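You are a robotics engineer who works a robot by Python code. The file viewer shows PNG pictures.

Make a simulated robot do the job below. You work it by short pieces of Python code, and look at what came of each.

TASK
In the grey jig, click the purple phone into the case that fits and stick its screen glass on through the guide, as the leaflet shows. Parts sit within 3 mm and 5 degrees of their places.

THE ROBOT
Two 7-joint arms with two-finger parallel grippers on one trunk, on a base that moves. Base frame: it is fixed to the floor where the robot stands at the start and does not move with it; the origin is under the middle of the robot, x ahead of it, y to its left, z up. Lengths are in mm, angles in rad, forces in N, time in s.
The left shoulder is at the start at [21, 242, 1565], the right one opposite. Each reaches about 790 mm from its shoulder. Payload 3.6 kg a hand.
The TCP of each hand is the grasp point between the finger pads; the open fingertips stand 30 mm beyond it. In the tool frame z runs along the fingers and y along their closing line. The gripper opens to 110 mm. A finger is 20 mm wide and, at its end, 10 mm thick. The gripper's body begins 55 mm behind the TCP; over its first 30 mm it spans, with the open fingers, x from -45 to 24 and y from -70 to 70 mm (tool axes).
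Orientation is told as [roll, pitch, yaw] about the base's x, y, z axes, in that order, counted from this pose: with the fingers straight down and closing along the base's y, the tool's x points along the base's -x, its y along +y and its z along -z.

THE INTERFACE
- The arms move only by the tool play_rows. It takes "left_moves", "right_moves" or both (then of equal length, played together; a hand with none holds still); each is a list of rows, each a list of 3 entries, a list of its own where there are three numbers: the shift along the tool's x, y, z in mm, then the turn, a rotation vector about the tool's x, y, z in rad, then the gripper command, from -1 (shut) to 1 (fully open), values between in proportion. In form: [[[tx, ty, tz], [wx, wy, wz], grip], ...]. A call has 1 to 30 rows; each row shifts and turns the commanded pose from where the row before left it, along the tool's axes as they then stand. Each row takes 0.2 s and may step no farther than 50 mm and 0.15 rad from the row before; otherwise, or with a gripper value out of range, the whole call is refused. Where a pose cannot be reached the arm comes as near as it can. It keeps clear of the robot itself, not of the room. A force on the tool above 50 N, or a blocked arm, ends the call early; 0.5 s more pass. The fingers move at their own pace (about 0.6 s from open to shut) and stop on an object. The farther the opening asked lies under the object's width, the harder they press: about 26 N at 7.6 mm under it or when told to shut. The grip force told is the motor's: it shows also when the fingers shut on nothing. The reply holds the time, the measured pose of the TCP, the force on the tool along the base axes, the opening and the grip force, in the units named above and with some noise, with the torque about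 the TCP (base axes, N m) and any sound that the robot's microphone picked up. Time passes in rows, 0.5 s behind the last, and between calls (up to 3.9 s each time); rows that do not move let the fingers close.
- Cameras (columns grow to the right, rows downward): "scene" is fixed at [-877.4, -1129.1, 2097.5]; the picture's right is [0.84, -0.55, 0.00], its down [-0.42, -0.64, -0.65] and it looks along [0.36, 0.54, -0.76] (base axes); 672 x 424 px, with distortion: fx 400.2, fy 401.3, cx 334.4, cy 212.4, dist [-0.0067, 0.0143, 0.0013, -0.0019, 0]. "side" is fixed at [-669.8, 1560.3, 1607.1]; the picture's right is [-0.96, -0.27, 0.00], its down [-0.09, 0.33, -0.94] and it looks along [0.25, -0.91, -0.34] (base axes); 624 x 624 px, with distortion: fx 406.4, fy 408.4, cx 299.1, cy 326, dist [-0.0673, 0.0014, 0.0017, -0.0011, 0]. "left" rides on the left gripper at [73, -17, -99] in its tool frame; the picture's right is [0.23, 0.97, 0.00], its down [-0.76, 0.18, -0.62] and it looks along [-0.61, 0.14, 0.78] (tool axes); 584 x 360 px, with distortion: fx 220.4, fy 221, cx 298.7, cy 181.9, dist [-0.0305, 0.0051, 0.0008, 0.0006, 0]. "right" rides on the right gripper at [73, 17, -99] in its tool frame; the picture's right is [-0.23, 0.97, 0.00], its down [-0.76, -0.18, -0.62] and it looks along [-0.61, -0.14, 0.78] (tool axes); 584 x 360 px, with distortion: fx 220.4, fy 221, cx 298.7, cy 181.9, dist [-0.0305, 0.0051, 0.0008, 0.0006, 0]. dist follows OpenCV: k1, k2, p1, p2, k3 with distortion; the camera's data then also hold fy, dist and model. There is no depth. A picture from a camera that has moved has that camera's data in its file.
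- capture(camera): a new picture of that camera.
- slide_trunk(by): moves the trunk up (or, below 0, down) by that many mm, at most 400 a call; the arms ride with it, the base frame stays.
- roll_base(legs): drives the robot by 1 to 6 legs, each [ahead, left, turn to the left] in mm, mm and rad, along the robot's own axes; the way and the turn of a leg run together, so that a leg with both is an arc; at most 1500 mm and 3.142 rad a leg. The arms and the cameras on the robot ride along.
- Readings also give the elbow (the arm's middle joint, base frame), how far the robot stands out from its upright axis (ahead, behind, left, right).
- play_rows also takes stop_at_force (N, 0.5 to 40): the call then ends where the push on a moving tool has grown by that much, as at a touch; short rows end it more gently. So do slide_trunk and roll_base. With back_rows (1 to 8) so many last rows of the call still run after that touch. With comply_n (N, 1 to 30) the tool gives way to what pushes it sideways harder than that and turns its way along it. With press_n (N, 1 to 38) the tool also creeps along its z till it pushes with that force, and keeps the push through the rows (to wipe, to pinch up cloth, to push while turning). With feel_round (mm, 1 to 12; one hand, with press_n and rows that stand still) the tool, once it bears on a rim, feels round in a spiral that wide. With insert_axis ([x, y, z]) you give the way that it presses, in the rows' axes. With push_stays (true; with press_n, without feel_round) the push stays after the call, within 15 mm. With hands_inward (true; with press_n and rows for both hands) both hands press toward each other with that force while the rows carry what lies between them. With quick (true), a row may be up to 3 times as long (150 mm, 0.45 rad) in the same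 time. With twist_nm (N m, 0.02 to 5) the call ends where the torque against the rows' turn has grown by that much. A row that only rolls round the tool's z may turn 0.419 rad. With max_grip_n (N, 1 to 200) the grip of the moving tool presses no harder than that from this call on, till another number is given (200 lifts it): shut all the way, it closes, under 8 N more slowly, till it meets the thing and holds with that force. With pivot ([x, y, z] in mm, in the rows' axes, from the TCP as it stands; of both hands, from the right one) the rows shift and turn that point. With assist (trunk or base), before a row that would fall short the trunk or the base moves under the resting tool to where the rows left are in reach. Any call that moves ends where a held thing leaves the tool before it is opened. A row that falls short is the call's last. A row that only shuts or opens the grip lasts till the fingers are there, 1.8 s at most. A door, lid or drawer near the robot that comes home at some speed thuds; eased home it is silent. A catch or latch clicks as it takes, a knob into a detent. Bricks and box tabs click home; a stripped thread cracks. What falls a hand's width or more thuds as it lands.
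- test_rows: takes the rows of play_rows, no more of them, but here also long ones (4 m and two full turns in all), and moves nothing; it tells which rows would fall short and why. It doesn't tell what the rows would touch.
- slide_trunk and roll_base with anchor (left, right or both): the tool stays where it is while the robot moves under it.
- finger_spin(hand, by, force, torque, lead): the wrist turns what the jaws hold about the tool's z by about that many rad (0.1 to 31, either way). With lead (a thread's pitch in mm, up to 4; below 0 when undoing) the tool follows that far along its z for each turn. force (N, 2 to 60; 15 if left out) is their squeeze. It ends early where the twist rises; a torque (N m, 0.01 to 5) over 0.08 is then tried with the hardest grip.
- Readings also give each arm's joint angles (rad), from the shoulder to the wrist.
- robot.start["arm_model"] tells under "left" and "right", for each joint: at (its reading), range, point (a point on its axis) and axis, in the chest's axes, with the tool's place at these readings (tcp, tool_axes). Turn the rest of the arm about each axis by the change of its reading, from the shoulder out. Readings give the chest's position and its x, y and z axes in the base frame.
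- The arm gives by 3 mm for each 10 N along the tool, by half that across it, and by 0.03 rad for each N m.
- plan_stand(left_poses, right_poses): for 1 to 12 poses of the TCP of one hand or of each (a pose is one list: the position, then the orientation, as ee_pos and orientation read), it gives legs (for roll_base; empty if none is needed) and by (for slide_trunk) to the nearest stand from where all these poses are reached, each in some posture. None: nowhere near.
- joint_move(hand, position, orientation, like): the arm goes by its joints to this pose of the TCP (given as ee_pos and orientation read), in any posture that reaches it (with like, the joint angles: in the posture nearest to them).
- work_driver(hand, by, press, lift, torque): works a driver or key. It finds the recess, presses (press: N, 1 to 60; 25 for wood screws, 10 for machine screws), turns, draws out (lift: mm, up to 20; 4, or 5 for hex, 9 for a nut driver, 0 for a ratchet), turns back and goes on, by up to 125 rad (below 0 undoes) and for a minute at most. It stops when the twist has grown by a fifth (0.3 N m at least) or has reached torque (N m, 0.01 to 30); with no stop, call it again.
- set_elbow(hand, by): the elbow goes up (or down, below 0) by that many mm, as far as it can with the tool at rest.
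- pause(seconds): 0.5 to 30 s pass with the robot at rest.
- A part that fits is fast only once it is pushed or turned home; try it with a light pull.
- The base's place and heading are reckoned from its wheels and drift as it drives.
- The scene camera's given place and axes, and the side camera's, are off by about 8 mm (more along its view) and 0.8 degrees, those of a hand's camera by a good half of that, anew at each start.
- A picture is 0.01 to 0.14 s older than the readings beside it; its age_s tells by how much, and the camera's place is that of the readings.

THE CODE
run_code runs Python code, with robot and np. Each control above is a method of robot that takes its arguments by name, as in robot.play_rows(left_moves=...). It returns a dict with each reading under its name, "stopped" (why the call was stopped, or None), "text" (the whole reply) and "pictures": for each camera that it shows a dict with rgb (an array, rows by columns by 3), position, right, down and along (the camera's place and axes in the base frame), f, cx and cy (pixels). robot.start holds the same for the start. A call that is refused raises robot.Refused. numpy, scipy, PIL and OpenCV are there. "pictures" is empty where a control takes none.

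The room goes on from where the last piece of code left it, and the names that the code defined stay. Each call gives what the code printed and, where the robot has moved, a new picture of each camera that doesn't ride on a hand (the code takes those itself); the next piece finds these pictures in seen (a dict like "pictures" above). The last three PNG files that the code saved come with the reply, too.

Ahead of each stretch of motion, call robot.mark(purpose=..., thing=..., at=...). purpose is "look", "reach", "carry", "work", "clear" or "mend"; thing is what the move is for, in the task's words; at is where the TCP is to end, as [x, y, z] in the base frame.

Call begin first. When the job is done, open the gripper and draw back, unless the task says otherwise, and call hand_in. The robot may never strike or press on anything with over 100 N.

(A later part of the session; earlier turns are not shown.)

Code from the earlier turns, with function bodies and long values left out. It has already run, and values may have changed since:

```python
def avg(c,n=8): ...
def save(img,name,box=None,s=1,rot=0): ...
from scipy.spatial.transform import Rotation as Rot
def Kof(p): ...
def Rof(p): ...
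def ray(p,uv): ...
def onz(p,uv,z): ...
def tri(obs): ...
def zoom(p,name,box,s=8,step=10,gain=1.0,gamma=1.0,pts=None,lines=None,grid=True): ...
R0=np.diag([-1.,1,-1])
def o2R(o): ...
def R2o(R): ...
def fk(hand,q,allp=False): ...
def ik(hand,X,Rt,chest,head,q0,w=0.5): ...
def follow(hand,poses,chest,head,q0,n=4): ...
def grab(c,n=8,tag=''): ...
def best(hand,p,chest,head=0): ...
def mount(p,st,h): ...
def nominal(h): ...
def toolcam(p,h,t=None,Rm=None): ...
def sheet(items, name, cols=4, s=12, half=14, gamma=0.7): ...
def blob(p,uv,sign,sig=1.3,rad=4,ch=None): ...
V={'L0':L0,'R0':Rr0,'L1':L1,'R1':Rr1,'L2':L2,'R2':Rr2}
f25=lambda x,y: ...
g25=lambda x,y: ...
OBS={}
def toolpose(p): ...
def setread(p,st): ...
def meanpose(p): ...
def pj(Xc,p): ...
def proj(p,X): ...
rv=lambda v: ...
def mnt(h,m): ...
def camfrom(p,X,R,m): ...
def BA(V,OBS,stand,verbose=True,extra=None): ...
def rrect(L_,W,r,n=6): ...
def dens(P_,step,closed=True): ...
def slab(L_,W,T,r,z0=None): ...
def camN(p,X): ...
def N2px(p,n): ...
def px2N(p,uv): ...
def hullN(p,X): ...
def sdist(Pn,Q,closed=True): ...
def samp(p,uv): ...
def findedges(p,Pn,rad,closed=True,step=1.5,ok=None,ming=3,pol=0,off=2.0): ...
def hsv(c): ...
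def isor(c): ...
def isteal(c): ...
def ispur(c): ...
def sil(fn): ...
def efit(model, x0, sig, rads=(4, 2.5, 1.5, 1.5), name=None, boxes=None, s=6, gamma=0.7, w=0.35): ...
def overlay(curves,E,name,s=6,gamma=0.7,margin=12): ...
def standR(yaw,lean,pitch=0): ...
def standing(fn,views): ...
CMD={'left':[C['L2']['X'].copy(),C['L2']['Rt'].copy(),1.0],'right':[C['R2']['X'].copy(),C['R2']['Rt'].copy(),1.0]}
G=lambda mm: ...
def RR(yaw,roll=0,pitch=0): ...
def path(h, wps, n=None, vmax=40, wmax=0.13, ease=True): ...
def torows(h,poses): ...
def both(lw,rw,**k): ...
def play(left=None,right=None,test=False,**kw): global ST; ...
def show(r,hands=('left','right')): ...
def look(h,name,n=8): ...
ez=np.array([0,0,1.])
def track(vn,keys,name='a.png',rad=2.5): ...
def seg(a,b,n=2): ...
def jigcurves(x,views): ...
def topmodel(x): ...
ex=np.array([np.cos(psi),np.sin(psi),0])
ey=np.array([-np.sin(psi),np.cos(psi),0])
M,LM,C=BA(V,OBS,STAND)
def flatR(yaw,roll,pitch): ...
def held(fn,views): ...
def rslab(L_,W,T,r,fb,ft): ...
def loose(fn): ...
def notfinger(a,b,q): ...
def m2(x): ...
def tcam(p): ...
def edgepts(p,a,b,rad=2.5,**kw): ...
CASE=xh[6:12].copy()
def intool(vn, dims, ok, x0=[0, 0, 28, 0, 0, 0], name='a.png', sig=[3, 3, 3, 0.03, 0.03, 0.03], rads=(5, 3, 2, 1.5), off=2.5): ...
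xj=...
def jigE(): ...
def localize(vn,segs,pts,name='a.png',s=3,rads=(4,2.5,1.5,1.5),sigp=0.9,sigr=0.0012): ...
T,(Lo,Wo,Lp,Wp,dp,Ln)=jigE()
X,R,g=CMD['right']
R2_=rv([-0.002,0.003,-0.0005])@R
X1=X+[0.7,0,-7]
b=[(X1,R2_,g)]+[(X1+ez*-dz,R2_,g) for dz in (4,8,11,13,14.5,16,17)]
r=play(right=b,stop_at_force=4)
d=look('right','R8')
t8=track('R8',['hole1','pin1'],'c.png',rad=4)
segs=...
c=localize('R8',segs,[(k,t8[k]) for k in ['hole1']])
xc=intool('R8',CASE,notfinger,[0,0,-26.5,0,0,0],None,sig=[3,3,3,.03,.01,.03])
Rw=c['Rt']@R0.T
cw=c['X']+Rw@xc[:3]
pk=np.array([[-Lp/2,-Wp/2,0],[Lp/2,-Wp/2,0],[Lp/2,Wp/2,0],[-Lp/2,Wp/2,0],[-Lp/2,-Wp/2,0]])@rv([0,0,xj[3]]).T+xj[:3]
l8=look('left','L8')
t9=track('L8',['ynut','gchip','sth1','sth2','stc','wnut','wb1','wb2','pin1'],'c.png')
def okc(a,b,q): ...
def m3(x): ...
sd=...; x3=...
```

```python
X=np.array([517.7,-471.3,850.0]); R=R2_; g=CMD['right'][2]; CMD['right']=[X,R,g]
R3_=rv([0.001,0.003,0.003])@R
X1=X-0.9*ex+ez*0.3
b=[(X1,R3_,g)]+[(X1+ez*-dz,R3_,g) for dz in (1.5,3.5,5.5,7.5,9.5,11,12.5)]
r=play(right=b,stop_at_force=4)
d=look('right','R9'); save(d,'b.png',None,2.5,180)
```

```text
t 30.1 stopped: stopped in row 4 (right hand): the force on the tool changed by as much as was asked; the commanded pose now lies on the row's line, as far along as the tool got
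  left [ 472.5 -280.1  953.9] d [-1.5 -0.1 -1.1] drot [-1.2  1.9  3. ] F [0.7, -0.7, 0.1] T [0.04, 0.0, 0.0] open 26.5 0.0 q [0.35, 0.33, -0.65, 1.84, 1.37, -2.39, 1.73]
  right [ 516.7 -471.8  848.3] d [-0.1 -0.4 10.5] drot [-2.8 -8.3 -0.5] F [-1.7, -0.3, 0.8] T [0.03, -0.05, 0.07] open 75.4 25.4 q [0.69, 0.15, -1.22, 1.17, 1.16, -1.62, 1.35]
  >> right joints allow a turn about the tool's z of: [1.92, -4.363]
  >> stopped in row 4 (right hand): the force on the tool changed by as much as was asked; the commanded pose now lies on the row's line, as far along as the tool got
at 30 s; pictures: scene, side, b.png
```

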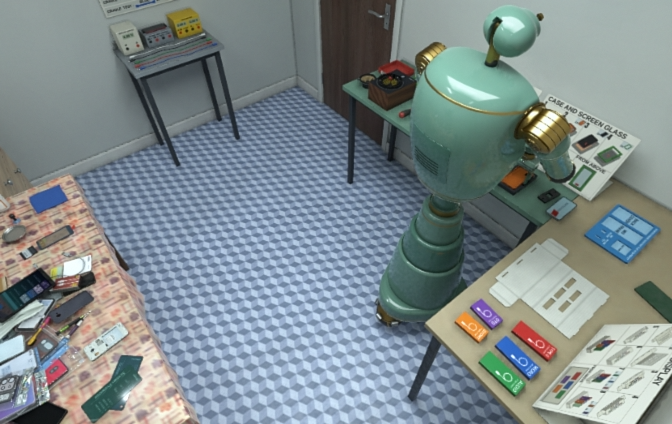

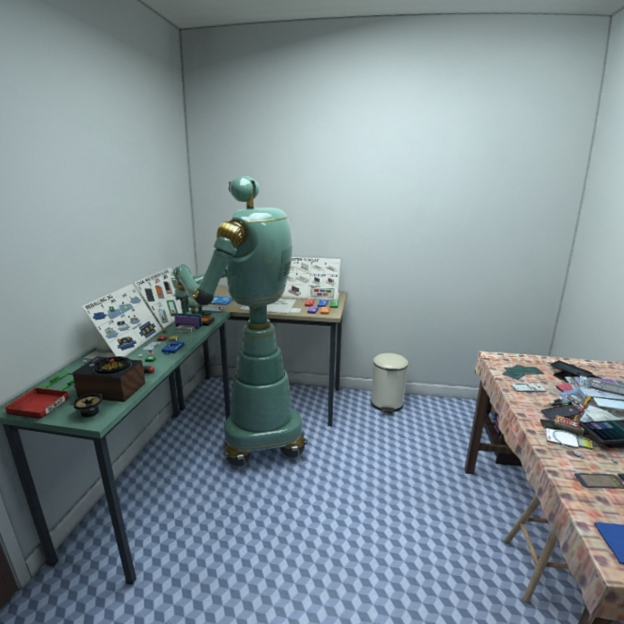

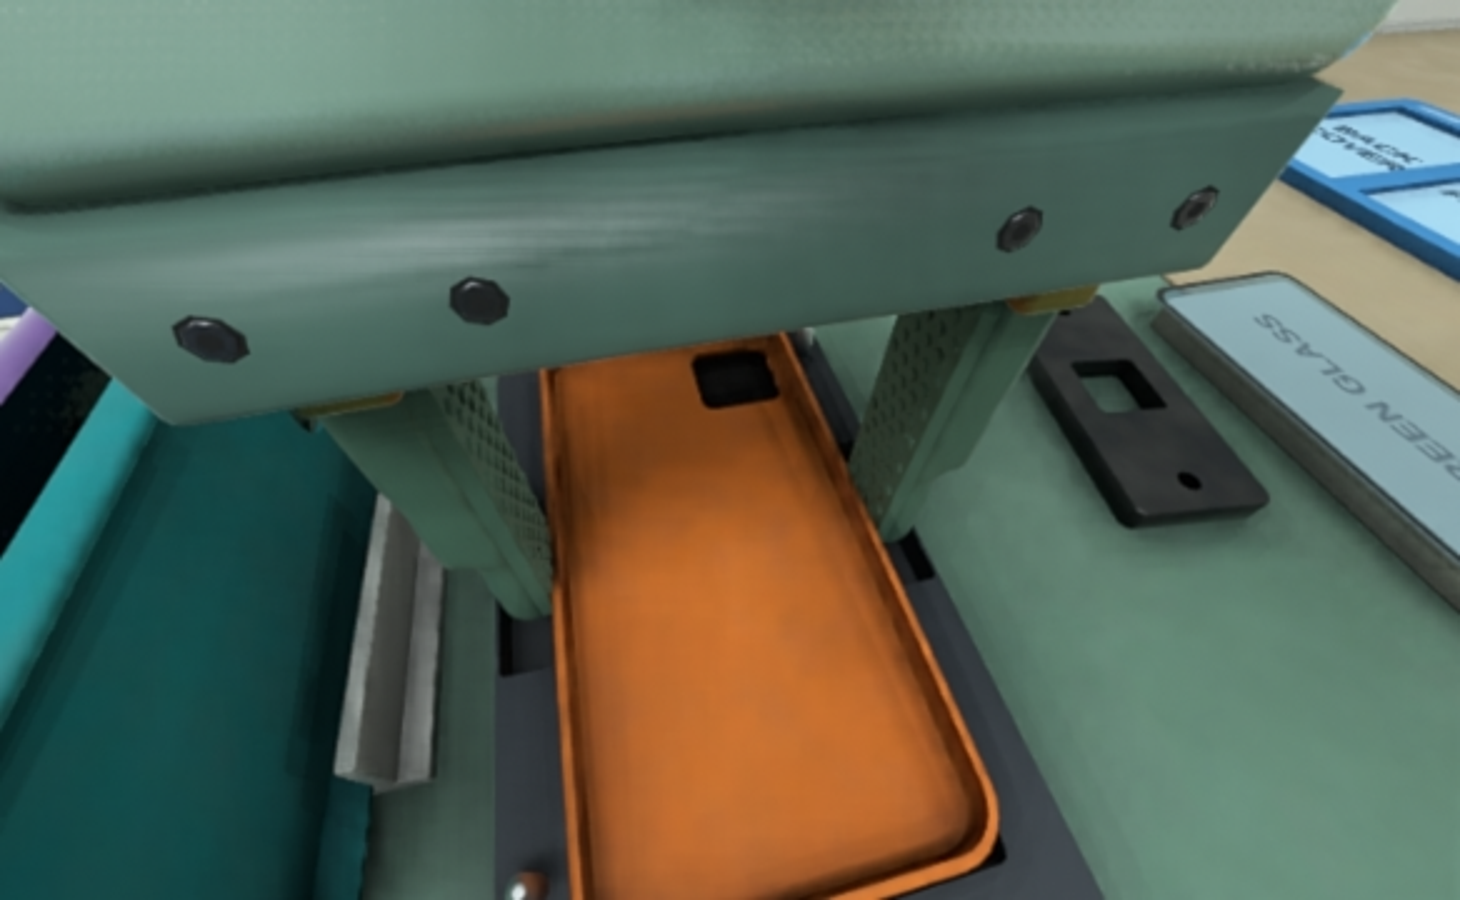

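```python
def notf2(a,b,q):
    h,s,v=hsv(a); hb,sb,vb=hsv(b); return (h>8)&(h<40)&(s>0.4)&((hb>40)|(vb<0.5*v))
def casepose(vn,name=None):
    t8=track(vn,['hole1'],'c.png',rad=4)
    c=localize(vn,segs,[(k,t8[k]) for k in ['hole1']],None)
    xc=intool(vn,CASE,notf2,[0,0,-26.5,0,0,0],name,sig=[3,3,3,.03,.01,.03])
    Rw=c['Rt']@R0.T; cw=c['X']+Rw@xc[:3]; Rj=rv([0,0,xj[3]])
    print('case in jig frame',np.round(Rj.T@(cw-xj[:3]),2).tolist(),Rot.from_matrix(Rj.T@Rw@flatR(*xc[3:6])).as_euler('xyz')*1000)
casepose('R8'); casepose('R9','a.png')
l9=look('left','L9'); 
zoom(l9,'b.png',(95,120,170,170),16,gamma=0.5,step=5)
zoom(C['R9'],'c.png',(160,0,260,50),14,gamma=0.5,step=5)
```

```text
R8 corr [ 0.5  0.7 -0.5  0.3  0.  -1. ] n [63, 69, 18, 9] edge res [-0.0, -0.1, -0.1, -0.0] pt res [array([0.1, 0.2])]
  tool [ 516.6 -471.2  849.3] [-3.3  3.2 86.2]
n [323] med |res| 0.11
xyz yaw roll pitch [  0.2   0.  -26.5  -1.6   1.2 -12.6] sd [ 0.1  0.1  0.2  0.8 10.4  2.3]
case in jig frame [-0.3, 0.07, 4.9] [-2.1 -9.4 -4.5]
R9 corr [ 0.8  0.2  0.6  0.5  0.1 -0.9] n [63, 69, 18, 9] edge res [0.0, 0.01, -0.1, -0.0] pt res [array([0.3, 0.2])]
  tool [ 516.5 -471.8  848.5] [-2.2 -1.5 87.1]
n [324] med |res| 0.10
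xyz yaw roll pitch [  0.2   0.  -26.5  -1.3   1.  -13.9] sd [ 0.1  0.1  0.2  0.8 10.2  2.3]
case in jig frame [-0.33, -0.46, 4.11] [ -1.3 -15.4  -3.3]
at 30 s; pictures: a.png, b.png, c.png
```

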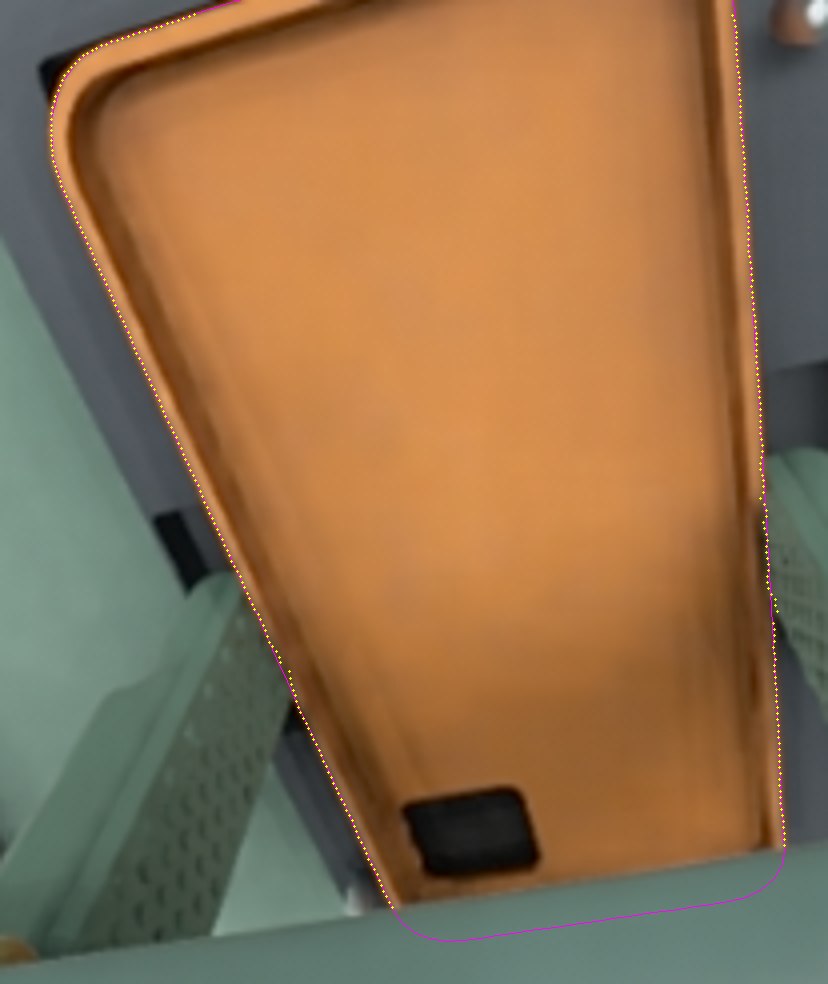

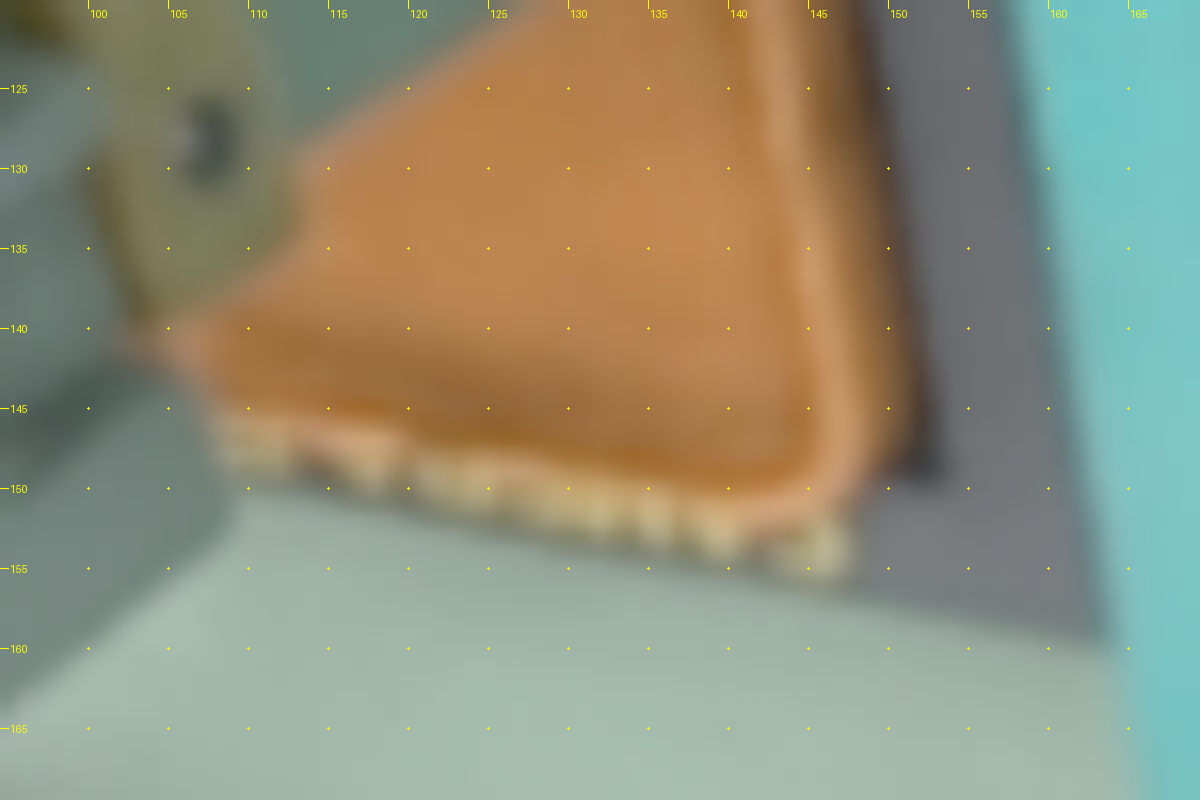

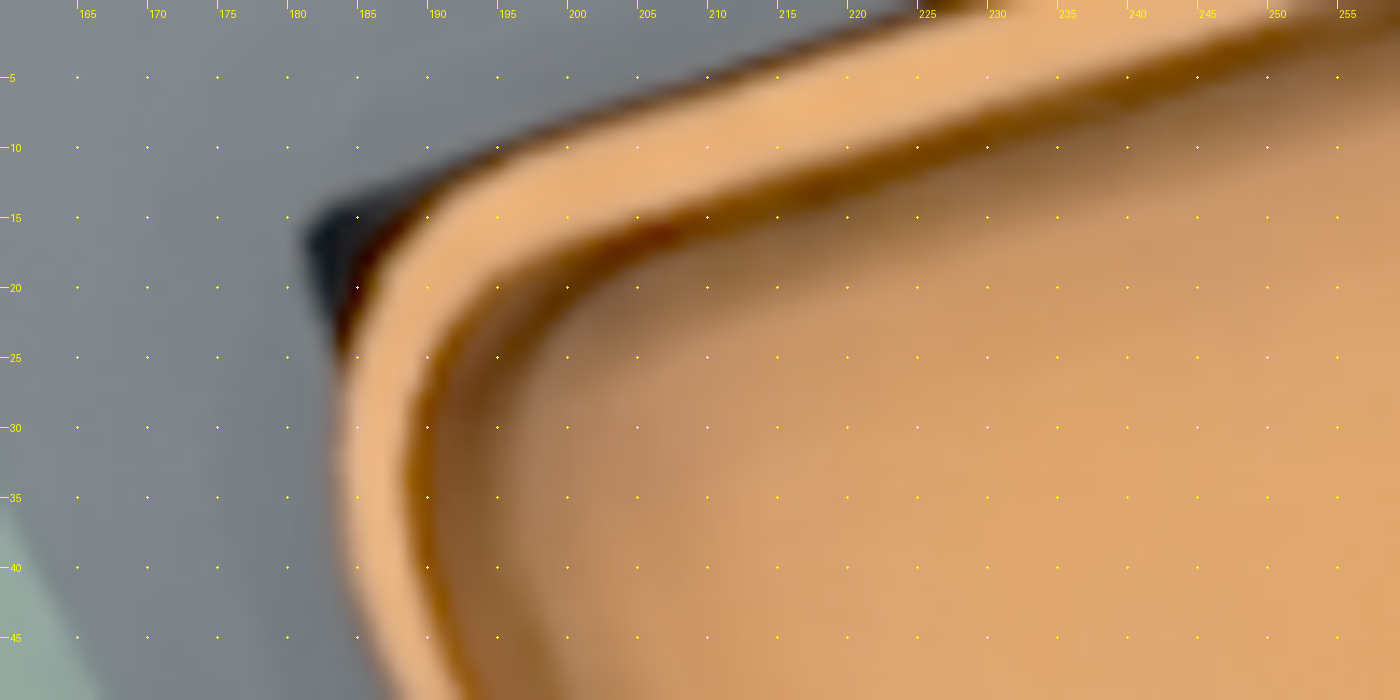

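```python
X=X1.copy(); X[2]=848.8; CMD['right']=[X,R3_,g]
R4_=rv([0.001,0.004,0.002])@R3_
X2=X-1.3*ex+0.5*ey+ez*0.4
b=[(X2,R4_,g),(X2,R4_,g)]+[(X2+ez*-dz,R4_,g) for dz in (1.5,3.5,5.5,7.5,9,10.5,11.5)]
r=play(right=b,stop_at_force=6)
d=look('right','R10'); save(d,'b.png',None,2.5,180)
casepose('R10')
```

```text
t 32.5 stopped: stopped in row 9 (right hand): the force on the tool changed by as much as was asked; the commanded pose now lies on the row's line, as far along as the tool got
  left [ 472.6 -280.2  953.9] d [-1.4 -0.2 -1.1] drot [-1.2  1.9  3. ] F [0.2, 0.2, 0.1] T [0.03, -0.03, 0.0] open 26.5 0.0 q [0.35, 0.33, -0.65, 1.84, 1.37, -2.39, 1.73]
  right [ 515.7 -471.5  840. ] d [ 0.2 -0.5  2.3] drot [ 4.3 -1.6 -2.6] F [-0.3, -1.2, 1.9] T [0.03, 0.04, 0.04] open 75.4 25.3 q [0.69, 0.14, -1.22, 1.13, 1.16, -1.59, 1.32]
  >> right joints allow a turn about the tool's z of: [1.92, -4.363]
  >> stopped in row 9 (right hand): the force on the tool changed by as much as was asked; the commanded pose now lies on the row's line, as far along as the tool got
R10 corr [ 0.7 -0.1  0.   0.   0.1 -0.8] n [66, 74, 19, 10] edge res [0.01, -0.1, -0.09, -0.02] pt res [array([0. , 0.4])]
  tool [ 515.9 -471.6  840.1] [ 5.9  8.7 86.9]
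n [324] med |res| 0.10
xyz yaw roll pitch [  0.3  -0.  -26.7  -1.4   1.5  -9. ] sd [ 0.1  0.1  0.2  0.8 10.6  2.3]
case in jig frame [-1.04, -0.02, -4.55] [ 7.3 -0.3 -3.7]
at 33 s; pictures: scene, side, b.png, c.png
```

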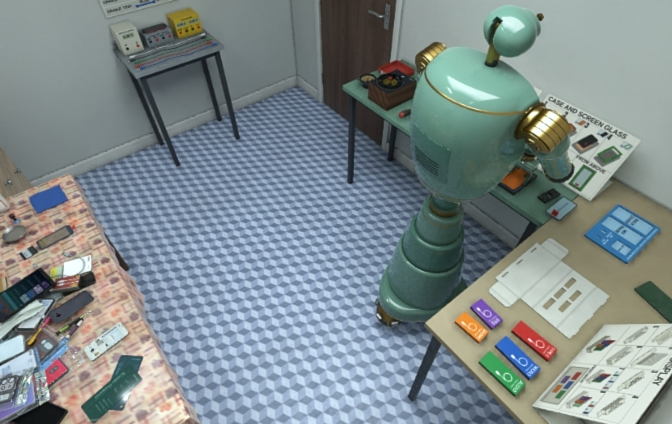

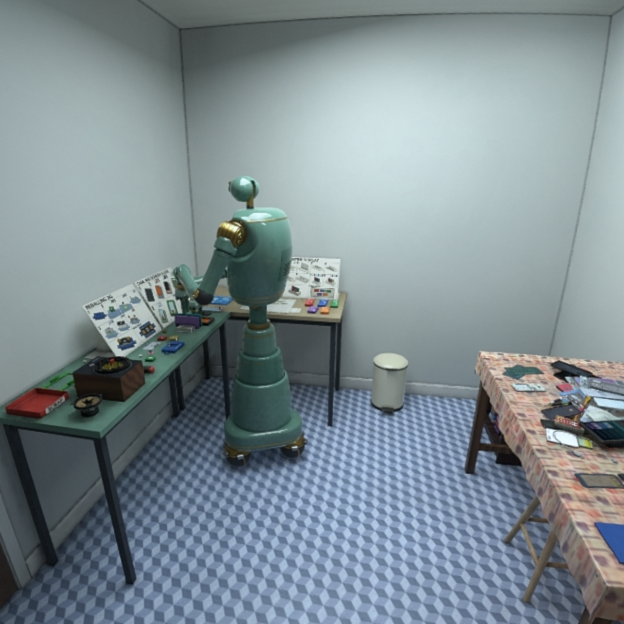

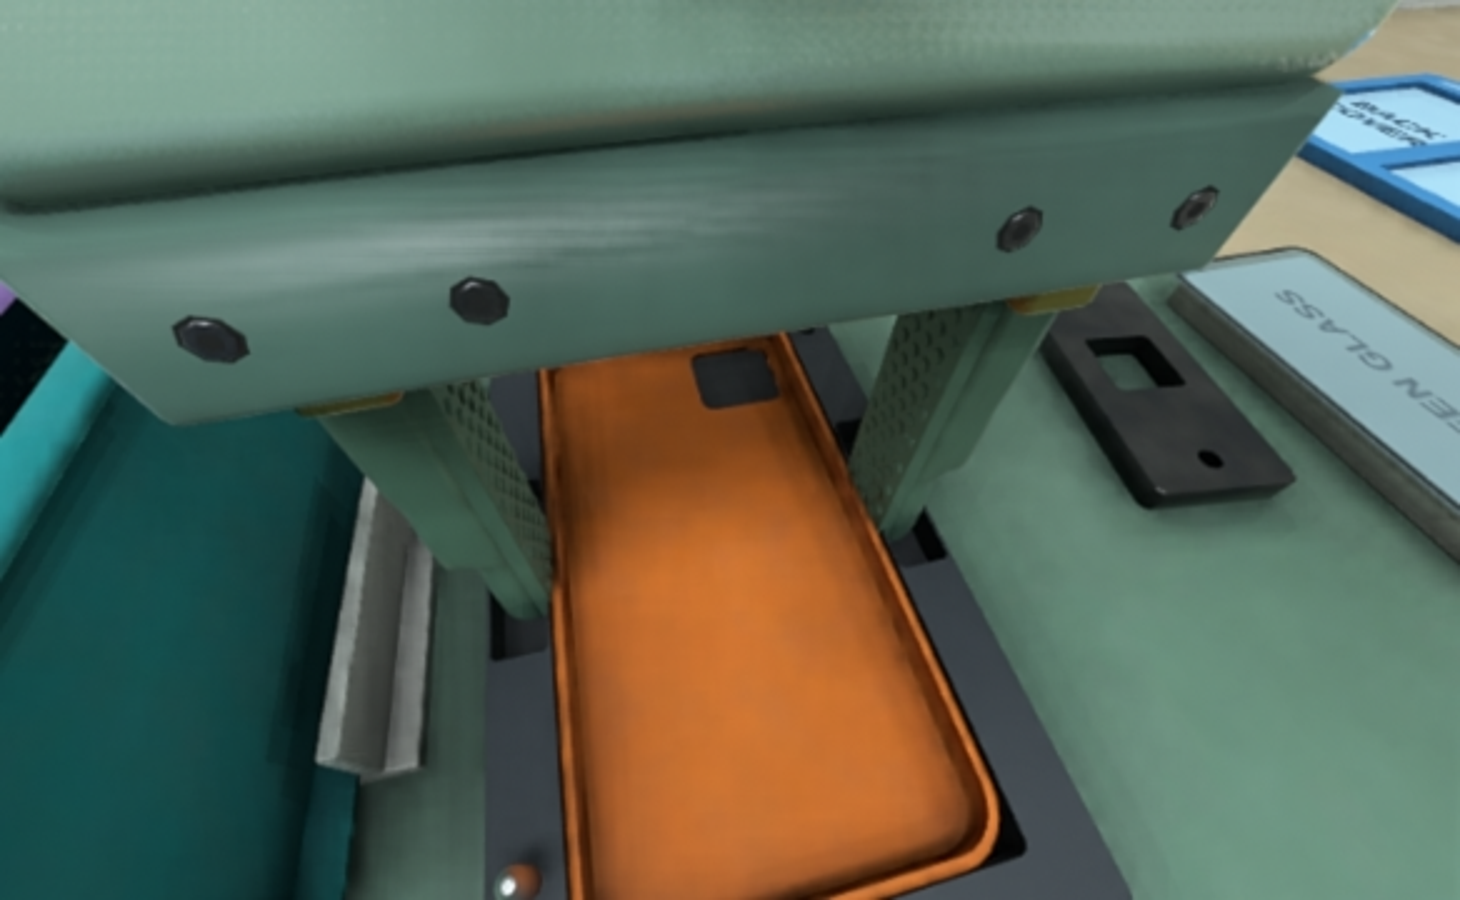

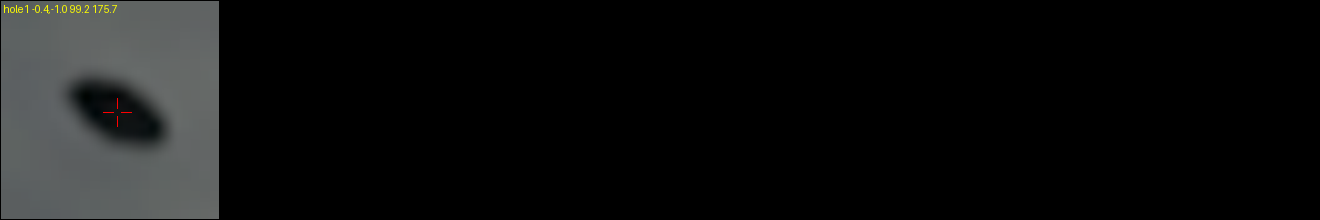

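```python
def onplane(p,uv,ax,val):
    d=ray(p,uv); o=np.array(p['position']); return o+d*(val-o[ax])/d[ax]
tc=tcam(V['L4'])
print([onplane(tc,u,0,9.0) for u in [(292.3,133),(277,131.5),(271,153.5),(265,154.5),(252,217)]])
def okp(a,b,q):
    h,s,v=hsv(a); hb,sb,vb=hsv(b); return (h>250)&(h<345)&(s>0.12)&~((hb>250)&(hb<345)&(sb>0.12))
def pm(x):
    X=rslab(x[5],x[6],x[7],x[8],x[9],x[9])@standR(x[3],x[4]).T+x[:3]
    return [(C[v],hullN(C[v],X),True,dict(ok=okp)) for v in ['L0','L8','L3','L4']]
xp,sd=efit(pm,[515,-351.5,841,0.088,0,145.5,71.2,8,9,1.5],[3,3,1.5,.02,.01,3,.7,1,2,.7],(3,2,1.5),'a.png',s=4); print('phone',xp*[1,1,1,1000,1000,1,1,1,1,1],sd)
xt,sd=efit(standing(isteal,['L2','L8','L3','L4']),[519,-383,842,0.09,0,149.5,75.6,10.3,11],[3,3,1,.02,.005,2,.3,.5,1],(3,2,1.5)); print('teal',xt*[1,1,1,1000,1000,1,1,1,1])
```

```text
[array([ 9. , -5.4, 32.1]), array([  9. , -14.9,  29.6]), array([  9. , -16. ,   3.2]), array([  9. , -18.9,   1.2]), array([  9. , -18.6, -41.3])]
n [109, 174, 86, 100] med |res| 0.11
phone [ 515.9 -352.1  841.6   85.7   -3.6  146.4   71.1    7.8   10.6    1.7] [0.2 0.1 0.5 0.  0.  0.5 0.7 0.7 0.7 0.5]
n [255, 208, 192, 190] med |res| 0.20
teal [ 518.5 -382.9  845.    88.2  -20.9  149.3   73.1    8.6   10.7]
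at 33 s; pictures: a.png
```

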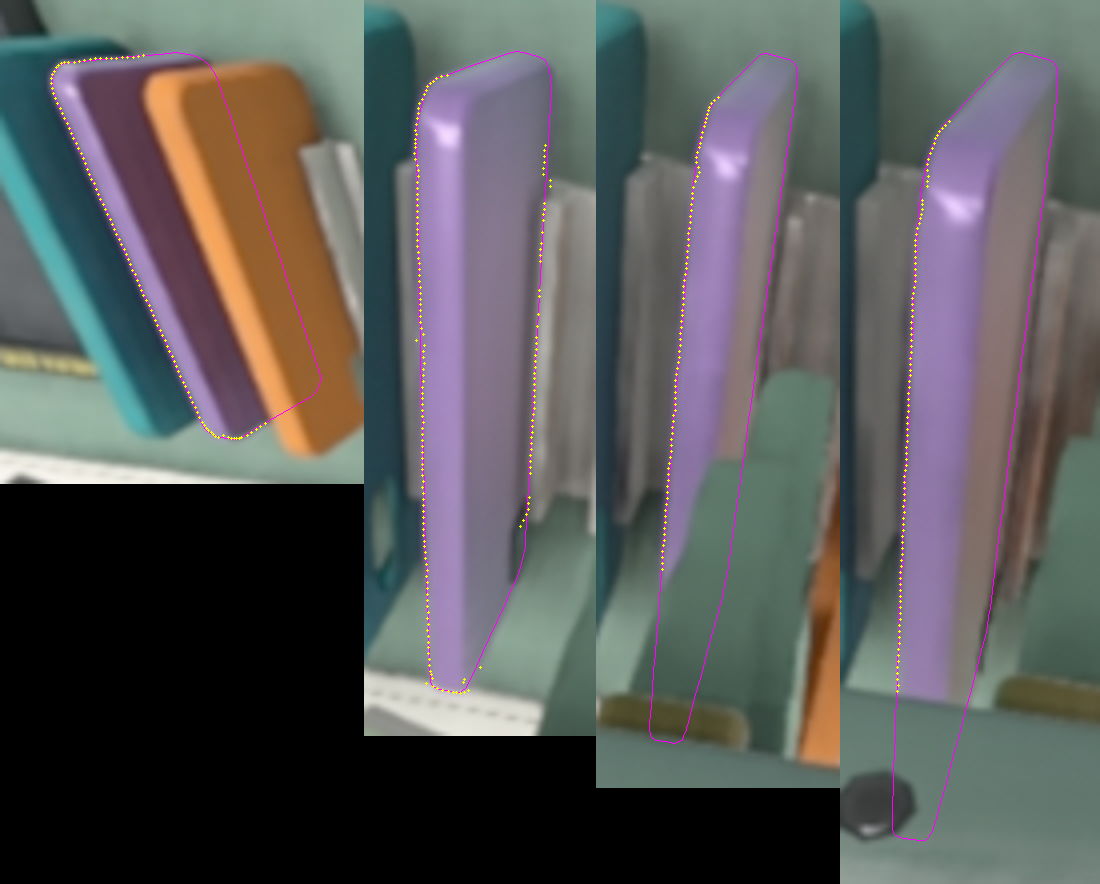

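```python
X=X2.copy(); X[2]=839.8; CMD['right']=[X,R4_,g]
robot.mark(purpose='clear',thing='orange case',at=[517,-545,1047])
b0=[(X,R4_,G(80.5)),(X,R4_,G(80.5))]
sv=CMD['right']; CMD['right']=list(b0[-1])
b1=path('right',[(X+ez*28,R4_,G(80.5)),(np.array([516,-505,950.]),RR(0.088),G(86)),(np.array([517,-545,1047.]),RR(0.088),G(90))]); CMD['right']=sv
play(right=b0+b1)
d=look('right','R11'); save(d,'b.png',None,2.5,180)
psi=0.087
ex=np.array([np.cos(psi),np.sin(psi),0]); ey=np.array([-np.sin(psi),np.cos(psi),0])
gp=np.array([515.9,-352.1,0])-29*ex
robot.mark(purpose='reach',thing='purple phone',at=(gp+ez*884).tolist())
play(left=path('left',[(gp+[0.5,0,0]+ez*945+ey*20,RR(psi-0.003),G(21)),(gp+[0.8,0.2,0]+ez*920,RR(psi-0.003),G(19))],vmax=30))
c=look('left','L11'); save(c,'a.png',None,2.5,180)
```

```text
t 35.3 stopped: None
  left [ 472.7 -280.3  953.9] d [-1.3 -0.3 -1.1] drot [-1.2  1.9  3. ] F [-0.1, 0.8, 0.8] T [-0.01, 0.02, -0.01] open 26.5 0.0 q [0.35, 0.33, -0.65, 1.84, 1.37, -2.39, 1.73]
  right [ 515.6 -546.6 1045.6] d [-1.4 -1.6 -1.4] drot [ 1.2 -1.9  2. ] F [0.2, 0.3, -0.4] T [0.01, 0.02, 0.0] open 90.6 0.2 q [0.94, 0.51, -1.14, 1.84, 1.8, -2.2, 1.83]
  >> right joints allow a turn about the tool's z of: [1.222, -5.061]
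t 36.8 stopped: None
  left [ 487.7 -356.5  920.6] d [-0.1 -2.1  0.6] drot [-0.3  3.   0. ] F [0.4, -0.6, -0.1] T [-0.02, 0.05, 0.0] open 19.4 0.0 q [0.42, 0.15, -0.78, 1.6, 1.16, -2.2, 1.65]
  right [ 515.6 -546.4 1045.7] d [-1.4 -1.4 -1.3] drot [ 1.2 -1.9  2. ] F [0.0, -0.5, -0.7] T [-0.01, 0.0, 0.03] open 90.6 0.0 q [0.94, 0.51, -1.14, 1.83, 1.8, -2.2, 1.83]
  >> left joints allow a turn about the tool's z of: [4.712, -1.396]
at 37 s; pictures: scene, side, b.png, a.png
```

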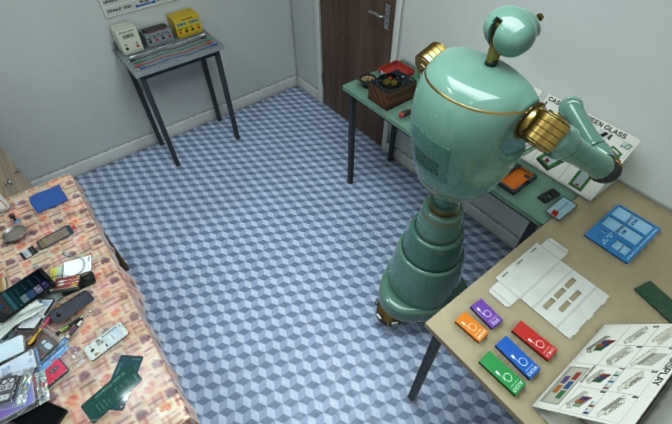

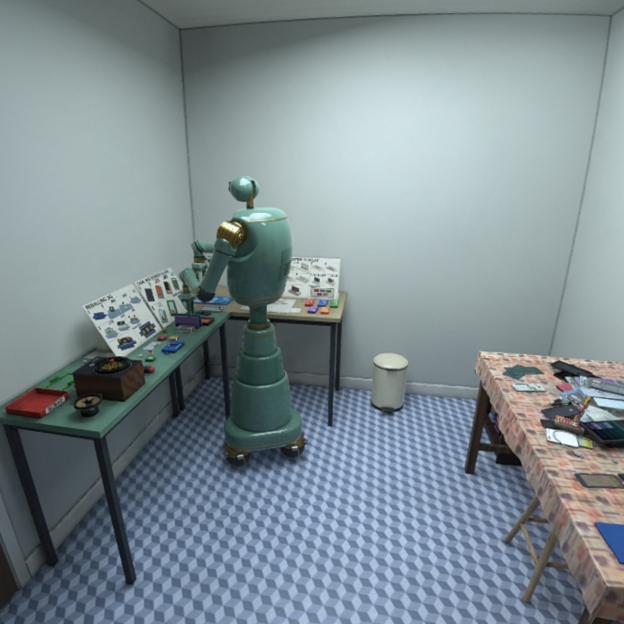

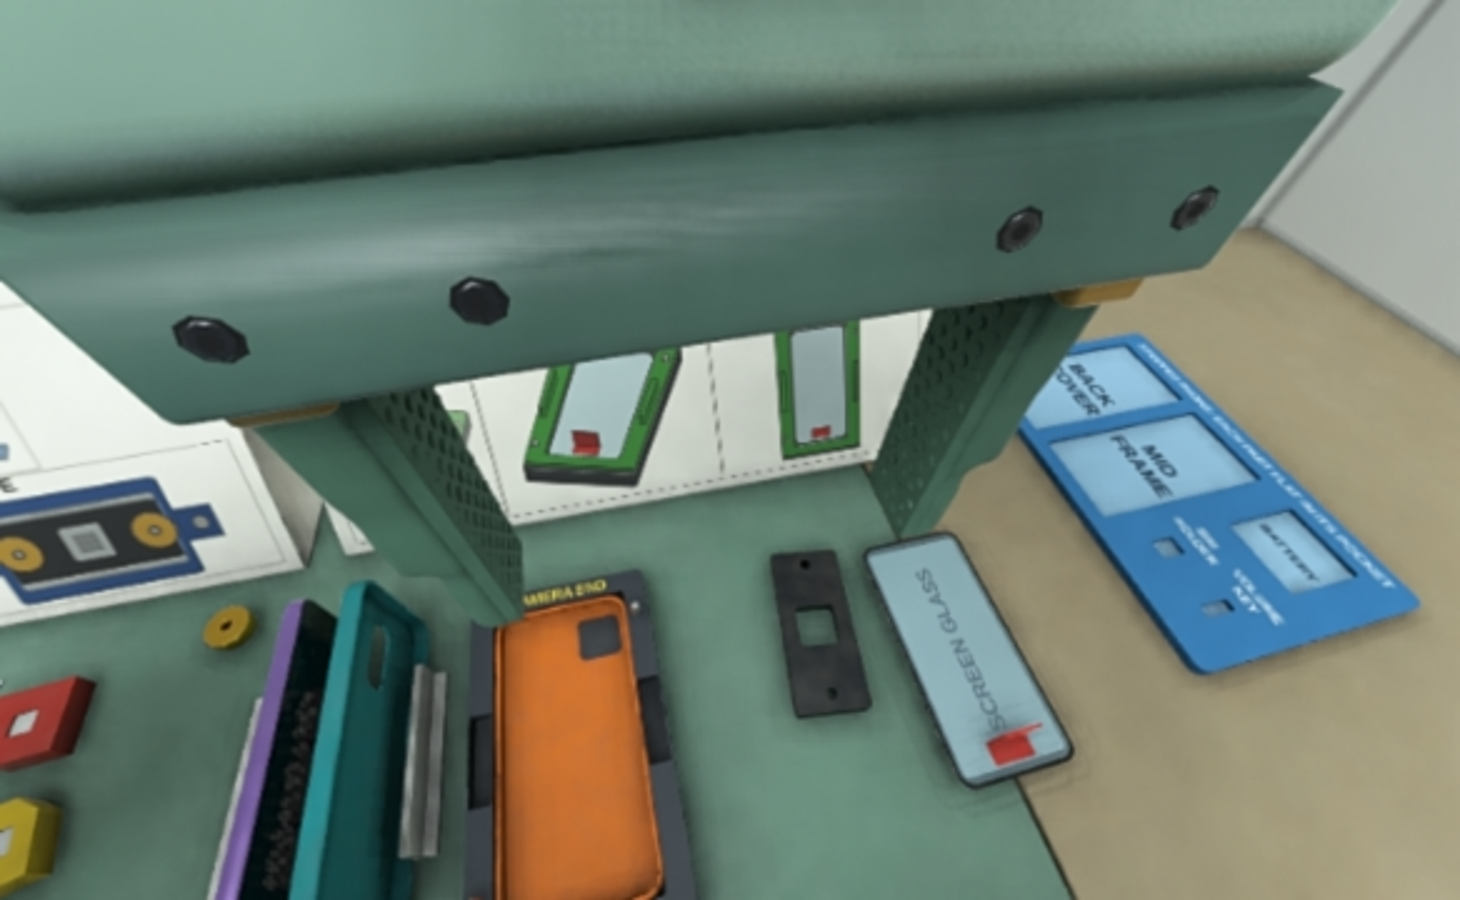

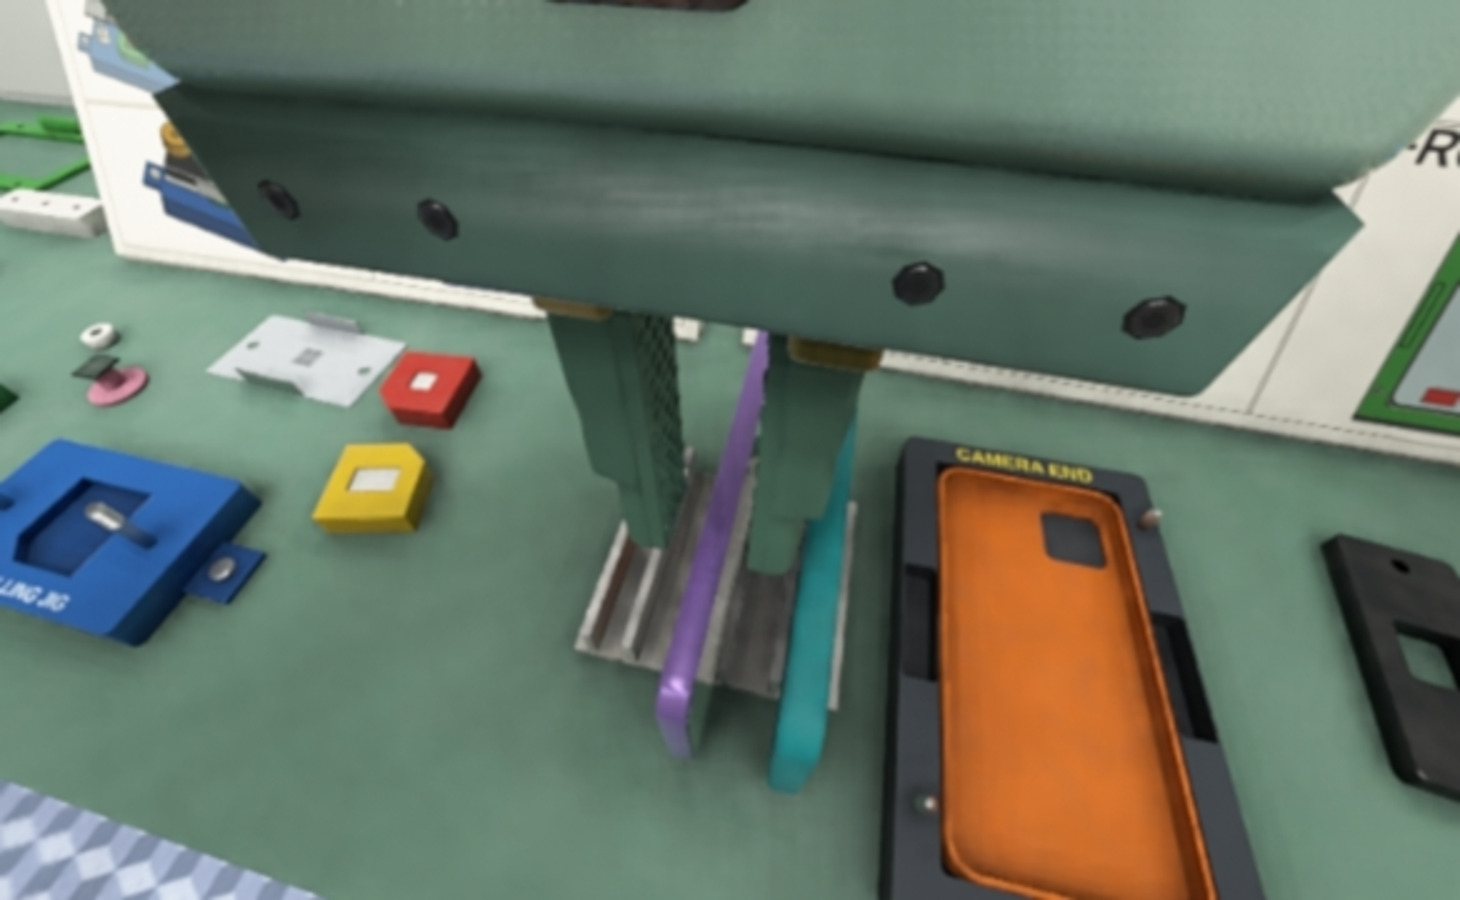

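```python
t11=track('L11',['rchip','sth1','sth2','stc','wnut','wb1','wb2','pin1','pin2','hole2'],'c.png')
jsL=[T([-70,-Wo/2,0],[-25,-Wo/2,0]),T([25,-Wo/2,0],[45,-Wo/2,0]),T([Lo/2,30,0],[Lo/2,Wo/2-5,0]),T([Lo/2,-30,0],[Lo/2,-Wo/2+5,0]),T([-75,Wo/2,0],[-25,Wo/2,0]),T([25,Wo/2,0],[80,Wo/2,0])]+[T([a_*Ln/2,b_*(Wo/2-2),0],[a_*Ln/2,b_*(Wp/2+3),0]) for a_ in(1,-1) for b_ in(1,-1)]
c=localize('L11',jsL,list(t11.items()),None)
t12=track('R11',['hole1','hole2','ynut','rchip','pin2'],'c.png')
jsR=[T([-60,Wo/2,0],[-25,Wo/2,0]),T([25,Wo/2,0],[55,Wo/2,0]),T([Lo/2,-30,0],[Lo/2,-Wo/2+5,0])]+[T([a_*Ln/2,b_*(Wo/2-2),0],[a_*Ln/2,b_*(Wp/2+3),0]) for a_ in(1,-1) for b_ in(1,-1)]
d=localize('R11',jsR,list(t12.items()),None)
def pm2(x):
    Rp=standR(x[3],0); Tt=lambda a,b:seg(a,b)@Rp.T+x[:3]
    h=x[4]/2
    cs=[('L11',Tt([-60,-1,h],[10,-1,h])),('L11',Tt([-60,-1,-h],[60,-1,-h])),('L8',Tt([-60,-1,h],[60,-1,h])),('L2',Tt([-60,-1,h],[60,-1,h])),('L2',Tt([-60,-1,-h],[30,-1,-h])),('R11',Tt([-40,-1,h],[60,-1,h])),('L4',Tt([-60,-1,h],[40,-1,h]))]
    return [(C[v],camN(C[v],s_),False,{}) for v,s_ in cs]
xq,sd=efit(pm2,[515.9,-352.1,877.2,0.086,8],[.01,2,2,.02,1],(2.5,1.5,1.5),'a.png',s=3); print(xq*[1,1,1,1000,1])
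gq=xq[:3]-29*rv([0,0,xq[3]])[:,0]; print('grip point - tool',gq-c['X'])
def cm(x):
    o=rrect(x[4],x[5],x[6],10); X=np.c_[o,np.zeros(len(o))]@rv([0,0,x[3]]).T+x[:3]
    return [(C[v],hullN(C[v],X),True,dict(ok=notf2,off=1.6)) for v in ['L11','R11']]
xk,sd=efit(cm,[516.7,-471.3,818.3,0.087,149.5,75.3,11],[2,2,1,.02,2,1,1],(2.5,1.5,1.2),'b.png',s=5); print(xk*[1,1,1,1000,1,1,1],sd)
```

```text
L11 corr [ 0.3  0.5  0.1  0.1 -0.4 -1.4] n [51, 19, 15, 16, 62, 35, 9, 10, 10, 12] edge res [-0.0, -0.0, -0.0, -0.1, -0.1, 0.11, -0.1, -0.16, -0.1, -0.21] pt res [array([ 0.1, -0.2]), array([0.1, 0.1]), array([0., 0.]), array([ 0.1, -0.1]), array([ 0.1, -0.2]), array([ 0. , -0.4]), array([-0. , -0.1]), array([0. , 0.1]), array([-0.4,  0. ]), array([0.1, 0.6])]
  tool [ 486.9 -355.5  920.4] [ 0.7  3.2 82.4]
R11 corr [-0.8  0.5 -0.5 -0.4  0.7 -1.2] n [25, 20, 11, 7, 7, 8, 7] edge res [-0.2, 0.01, 0.0, 0.1, -0.01, -0.1, -0.01] pt res [array([ 0.1, -0.3]), array([-0.2,  0.3]), array([-0.3, -0.1]), array([-0.2, -0.1]), array([-0.1,  0.2])]
  tool [ 515.2 -546.6 1044.9] [ 0.5 -1.6 87.9]
n [61, 89, 86, 98, 80, 72, 77] med |res| 0.10
[ 515.9 -351.5  876.4   86.6    8.7]
grip point - tool [  0.1   1.5 -44. ]
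n [303, 170] med |res| 0.10
[ 516.6 -471.9  817.8   88.3  149.8   75.7   10.3] [0.1 0.1 0.1 0.  0.2 0.1 0.4]
at 37 s; pictures: c.png, a.png, b.png
```

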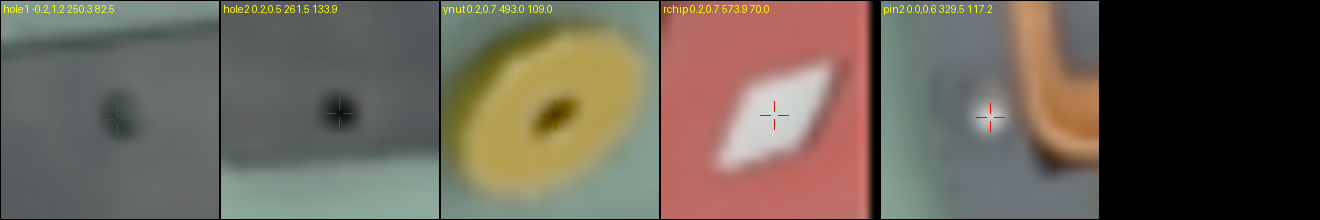

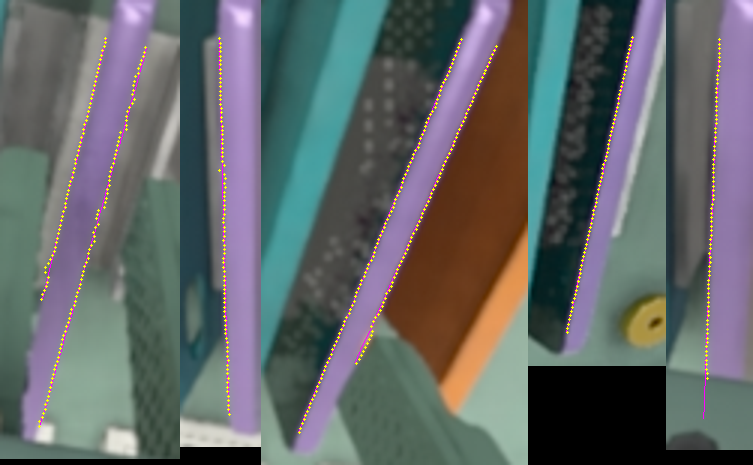

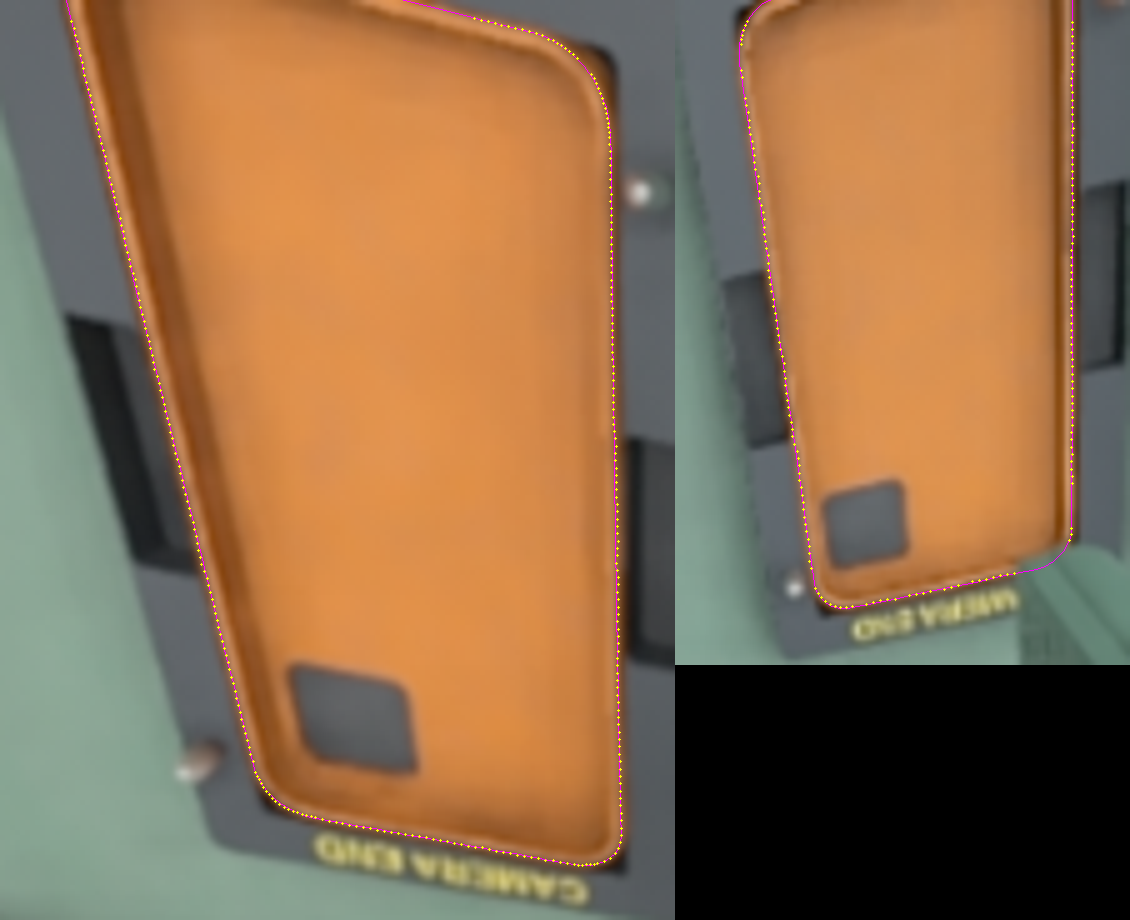

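```python
X,R,g=CMD['left']; Rn=rv([0,-0.002,0.003])@R
tgt=X+np.array([0,1.3,-37.4])
a=path('left',[(X+[0,1.3,-10],Rn,G(19)),(tgt,Rn,G(19))],vmax=14)
a+=[(tgt,Rn,G(9)),(tgt,Rn,-1),(tgt,Rn,-1)]
play(left=a)
c=look('left','L12'); save(c,'a.png',None,2.5,180)
```

```text
t 38.8 stopped: None
  left [ 486.9 -353.3  883.2] d [-0.9 -0.2  0.6] drot [-1.1  2.9  5. ] F [0.3, 0.6, 1.3] T [0.08, 0.03, 0.03] open 8.0 26.0 q [0.41, 0.15, -0.82, 1.48, 1.04, -2.01, 1.54]
  right [ 515.6 -546.4 1045.6] d [-1.4 -1.4 -1.4] drot [ 1.2 -1.9  2. ] F [0.7, -0.4, -0.3] T [0.03, 0.02, -0.02] open 90.6 0.1 q [0.94, 0.51, -1.14, 1.83, 1.8, -2.2, 1.83]
  >> left_mean force: [0.32, 0.41, 0.98]
  >> right_mean force: [-0.31, 0.25, 0.1]
  >> left joints allow a turn about the tool's z of: [4.712, -1.571]
at 39 s; pictures: scene, side, a.png
```

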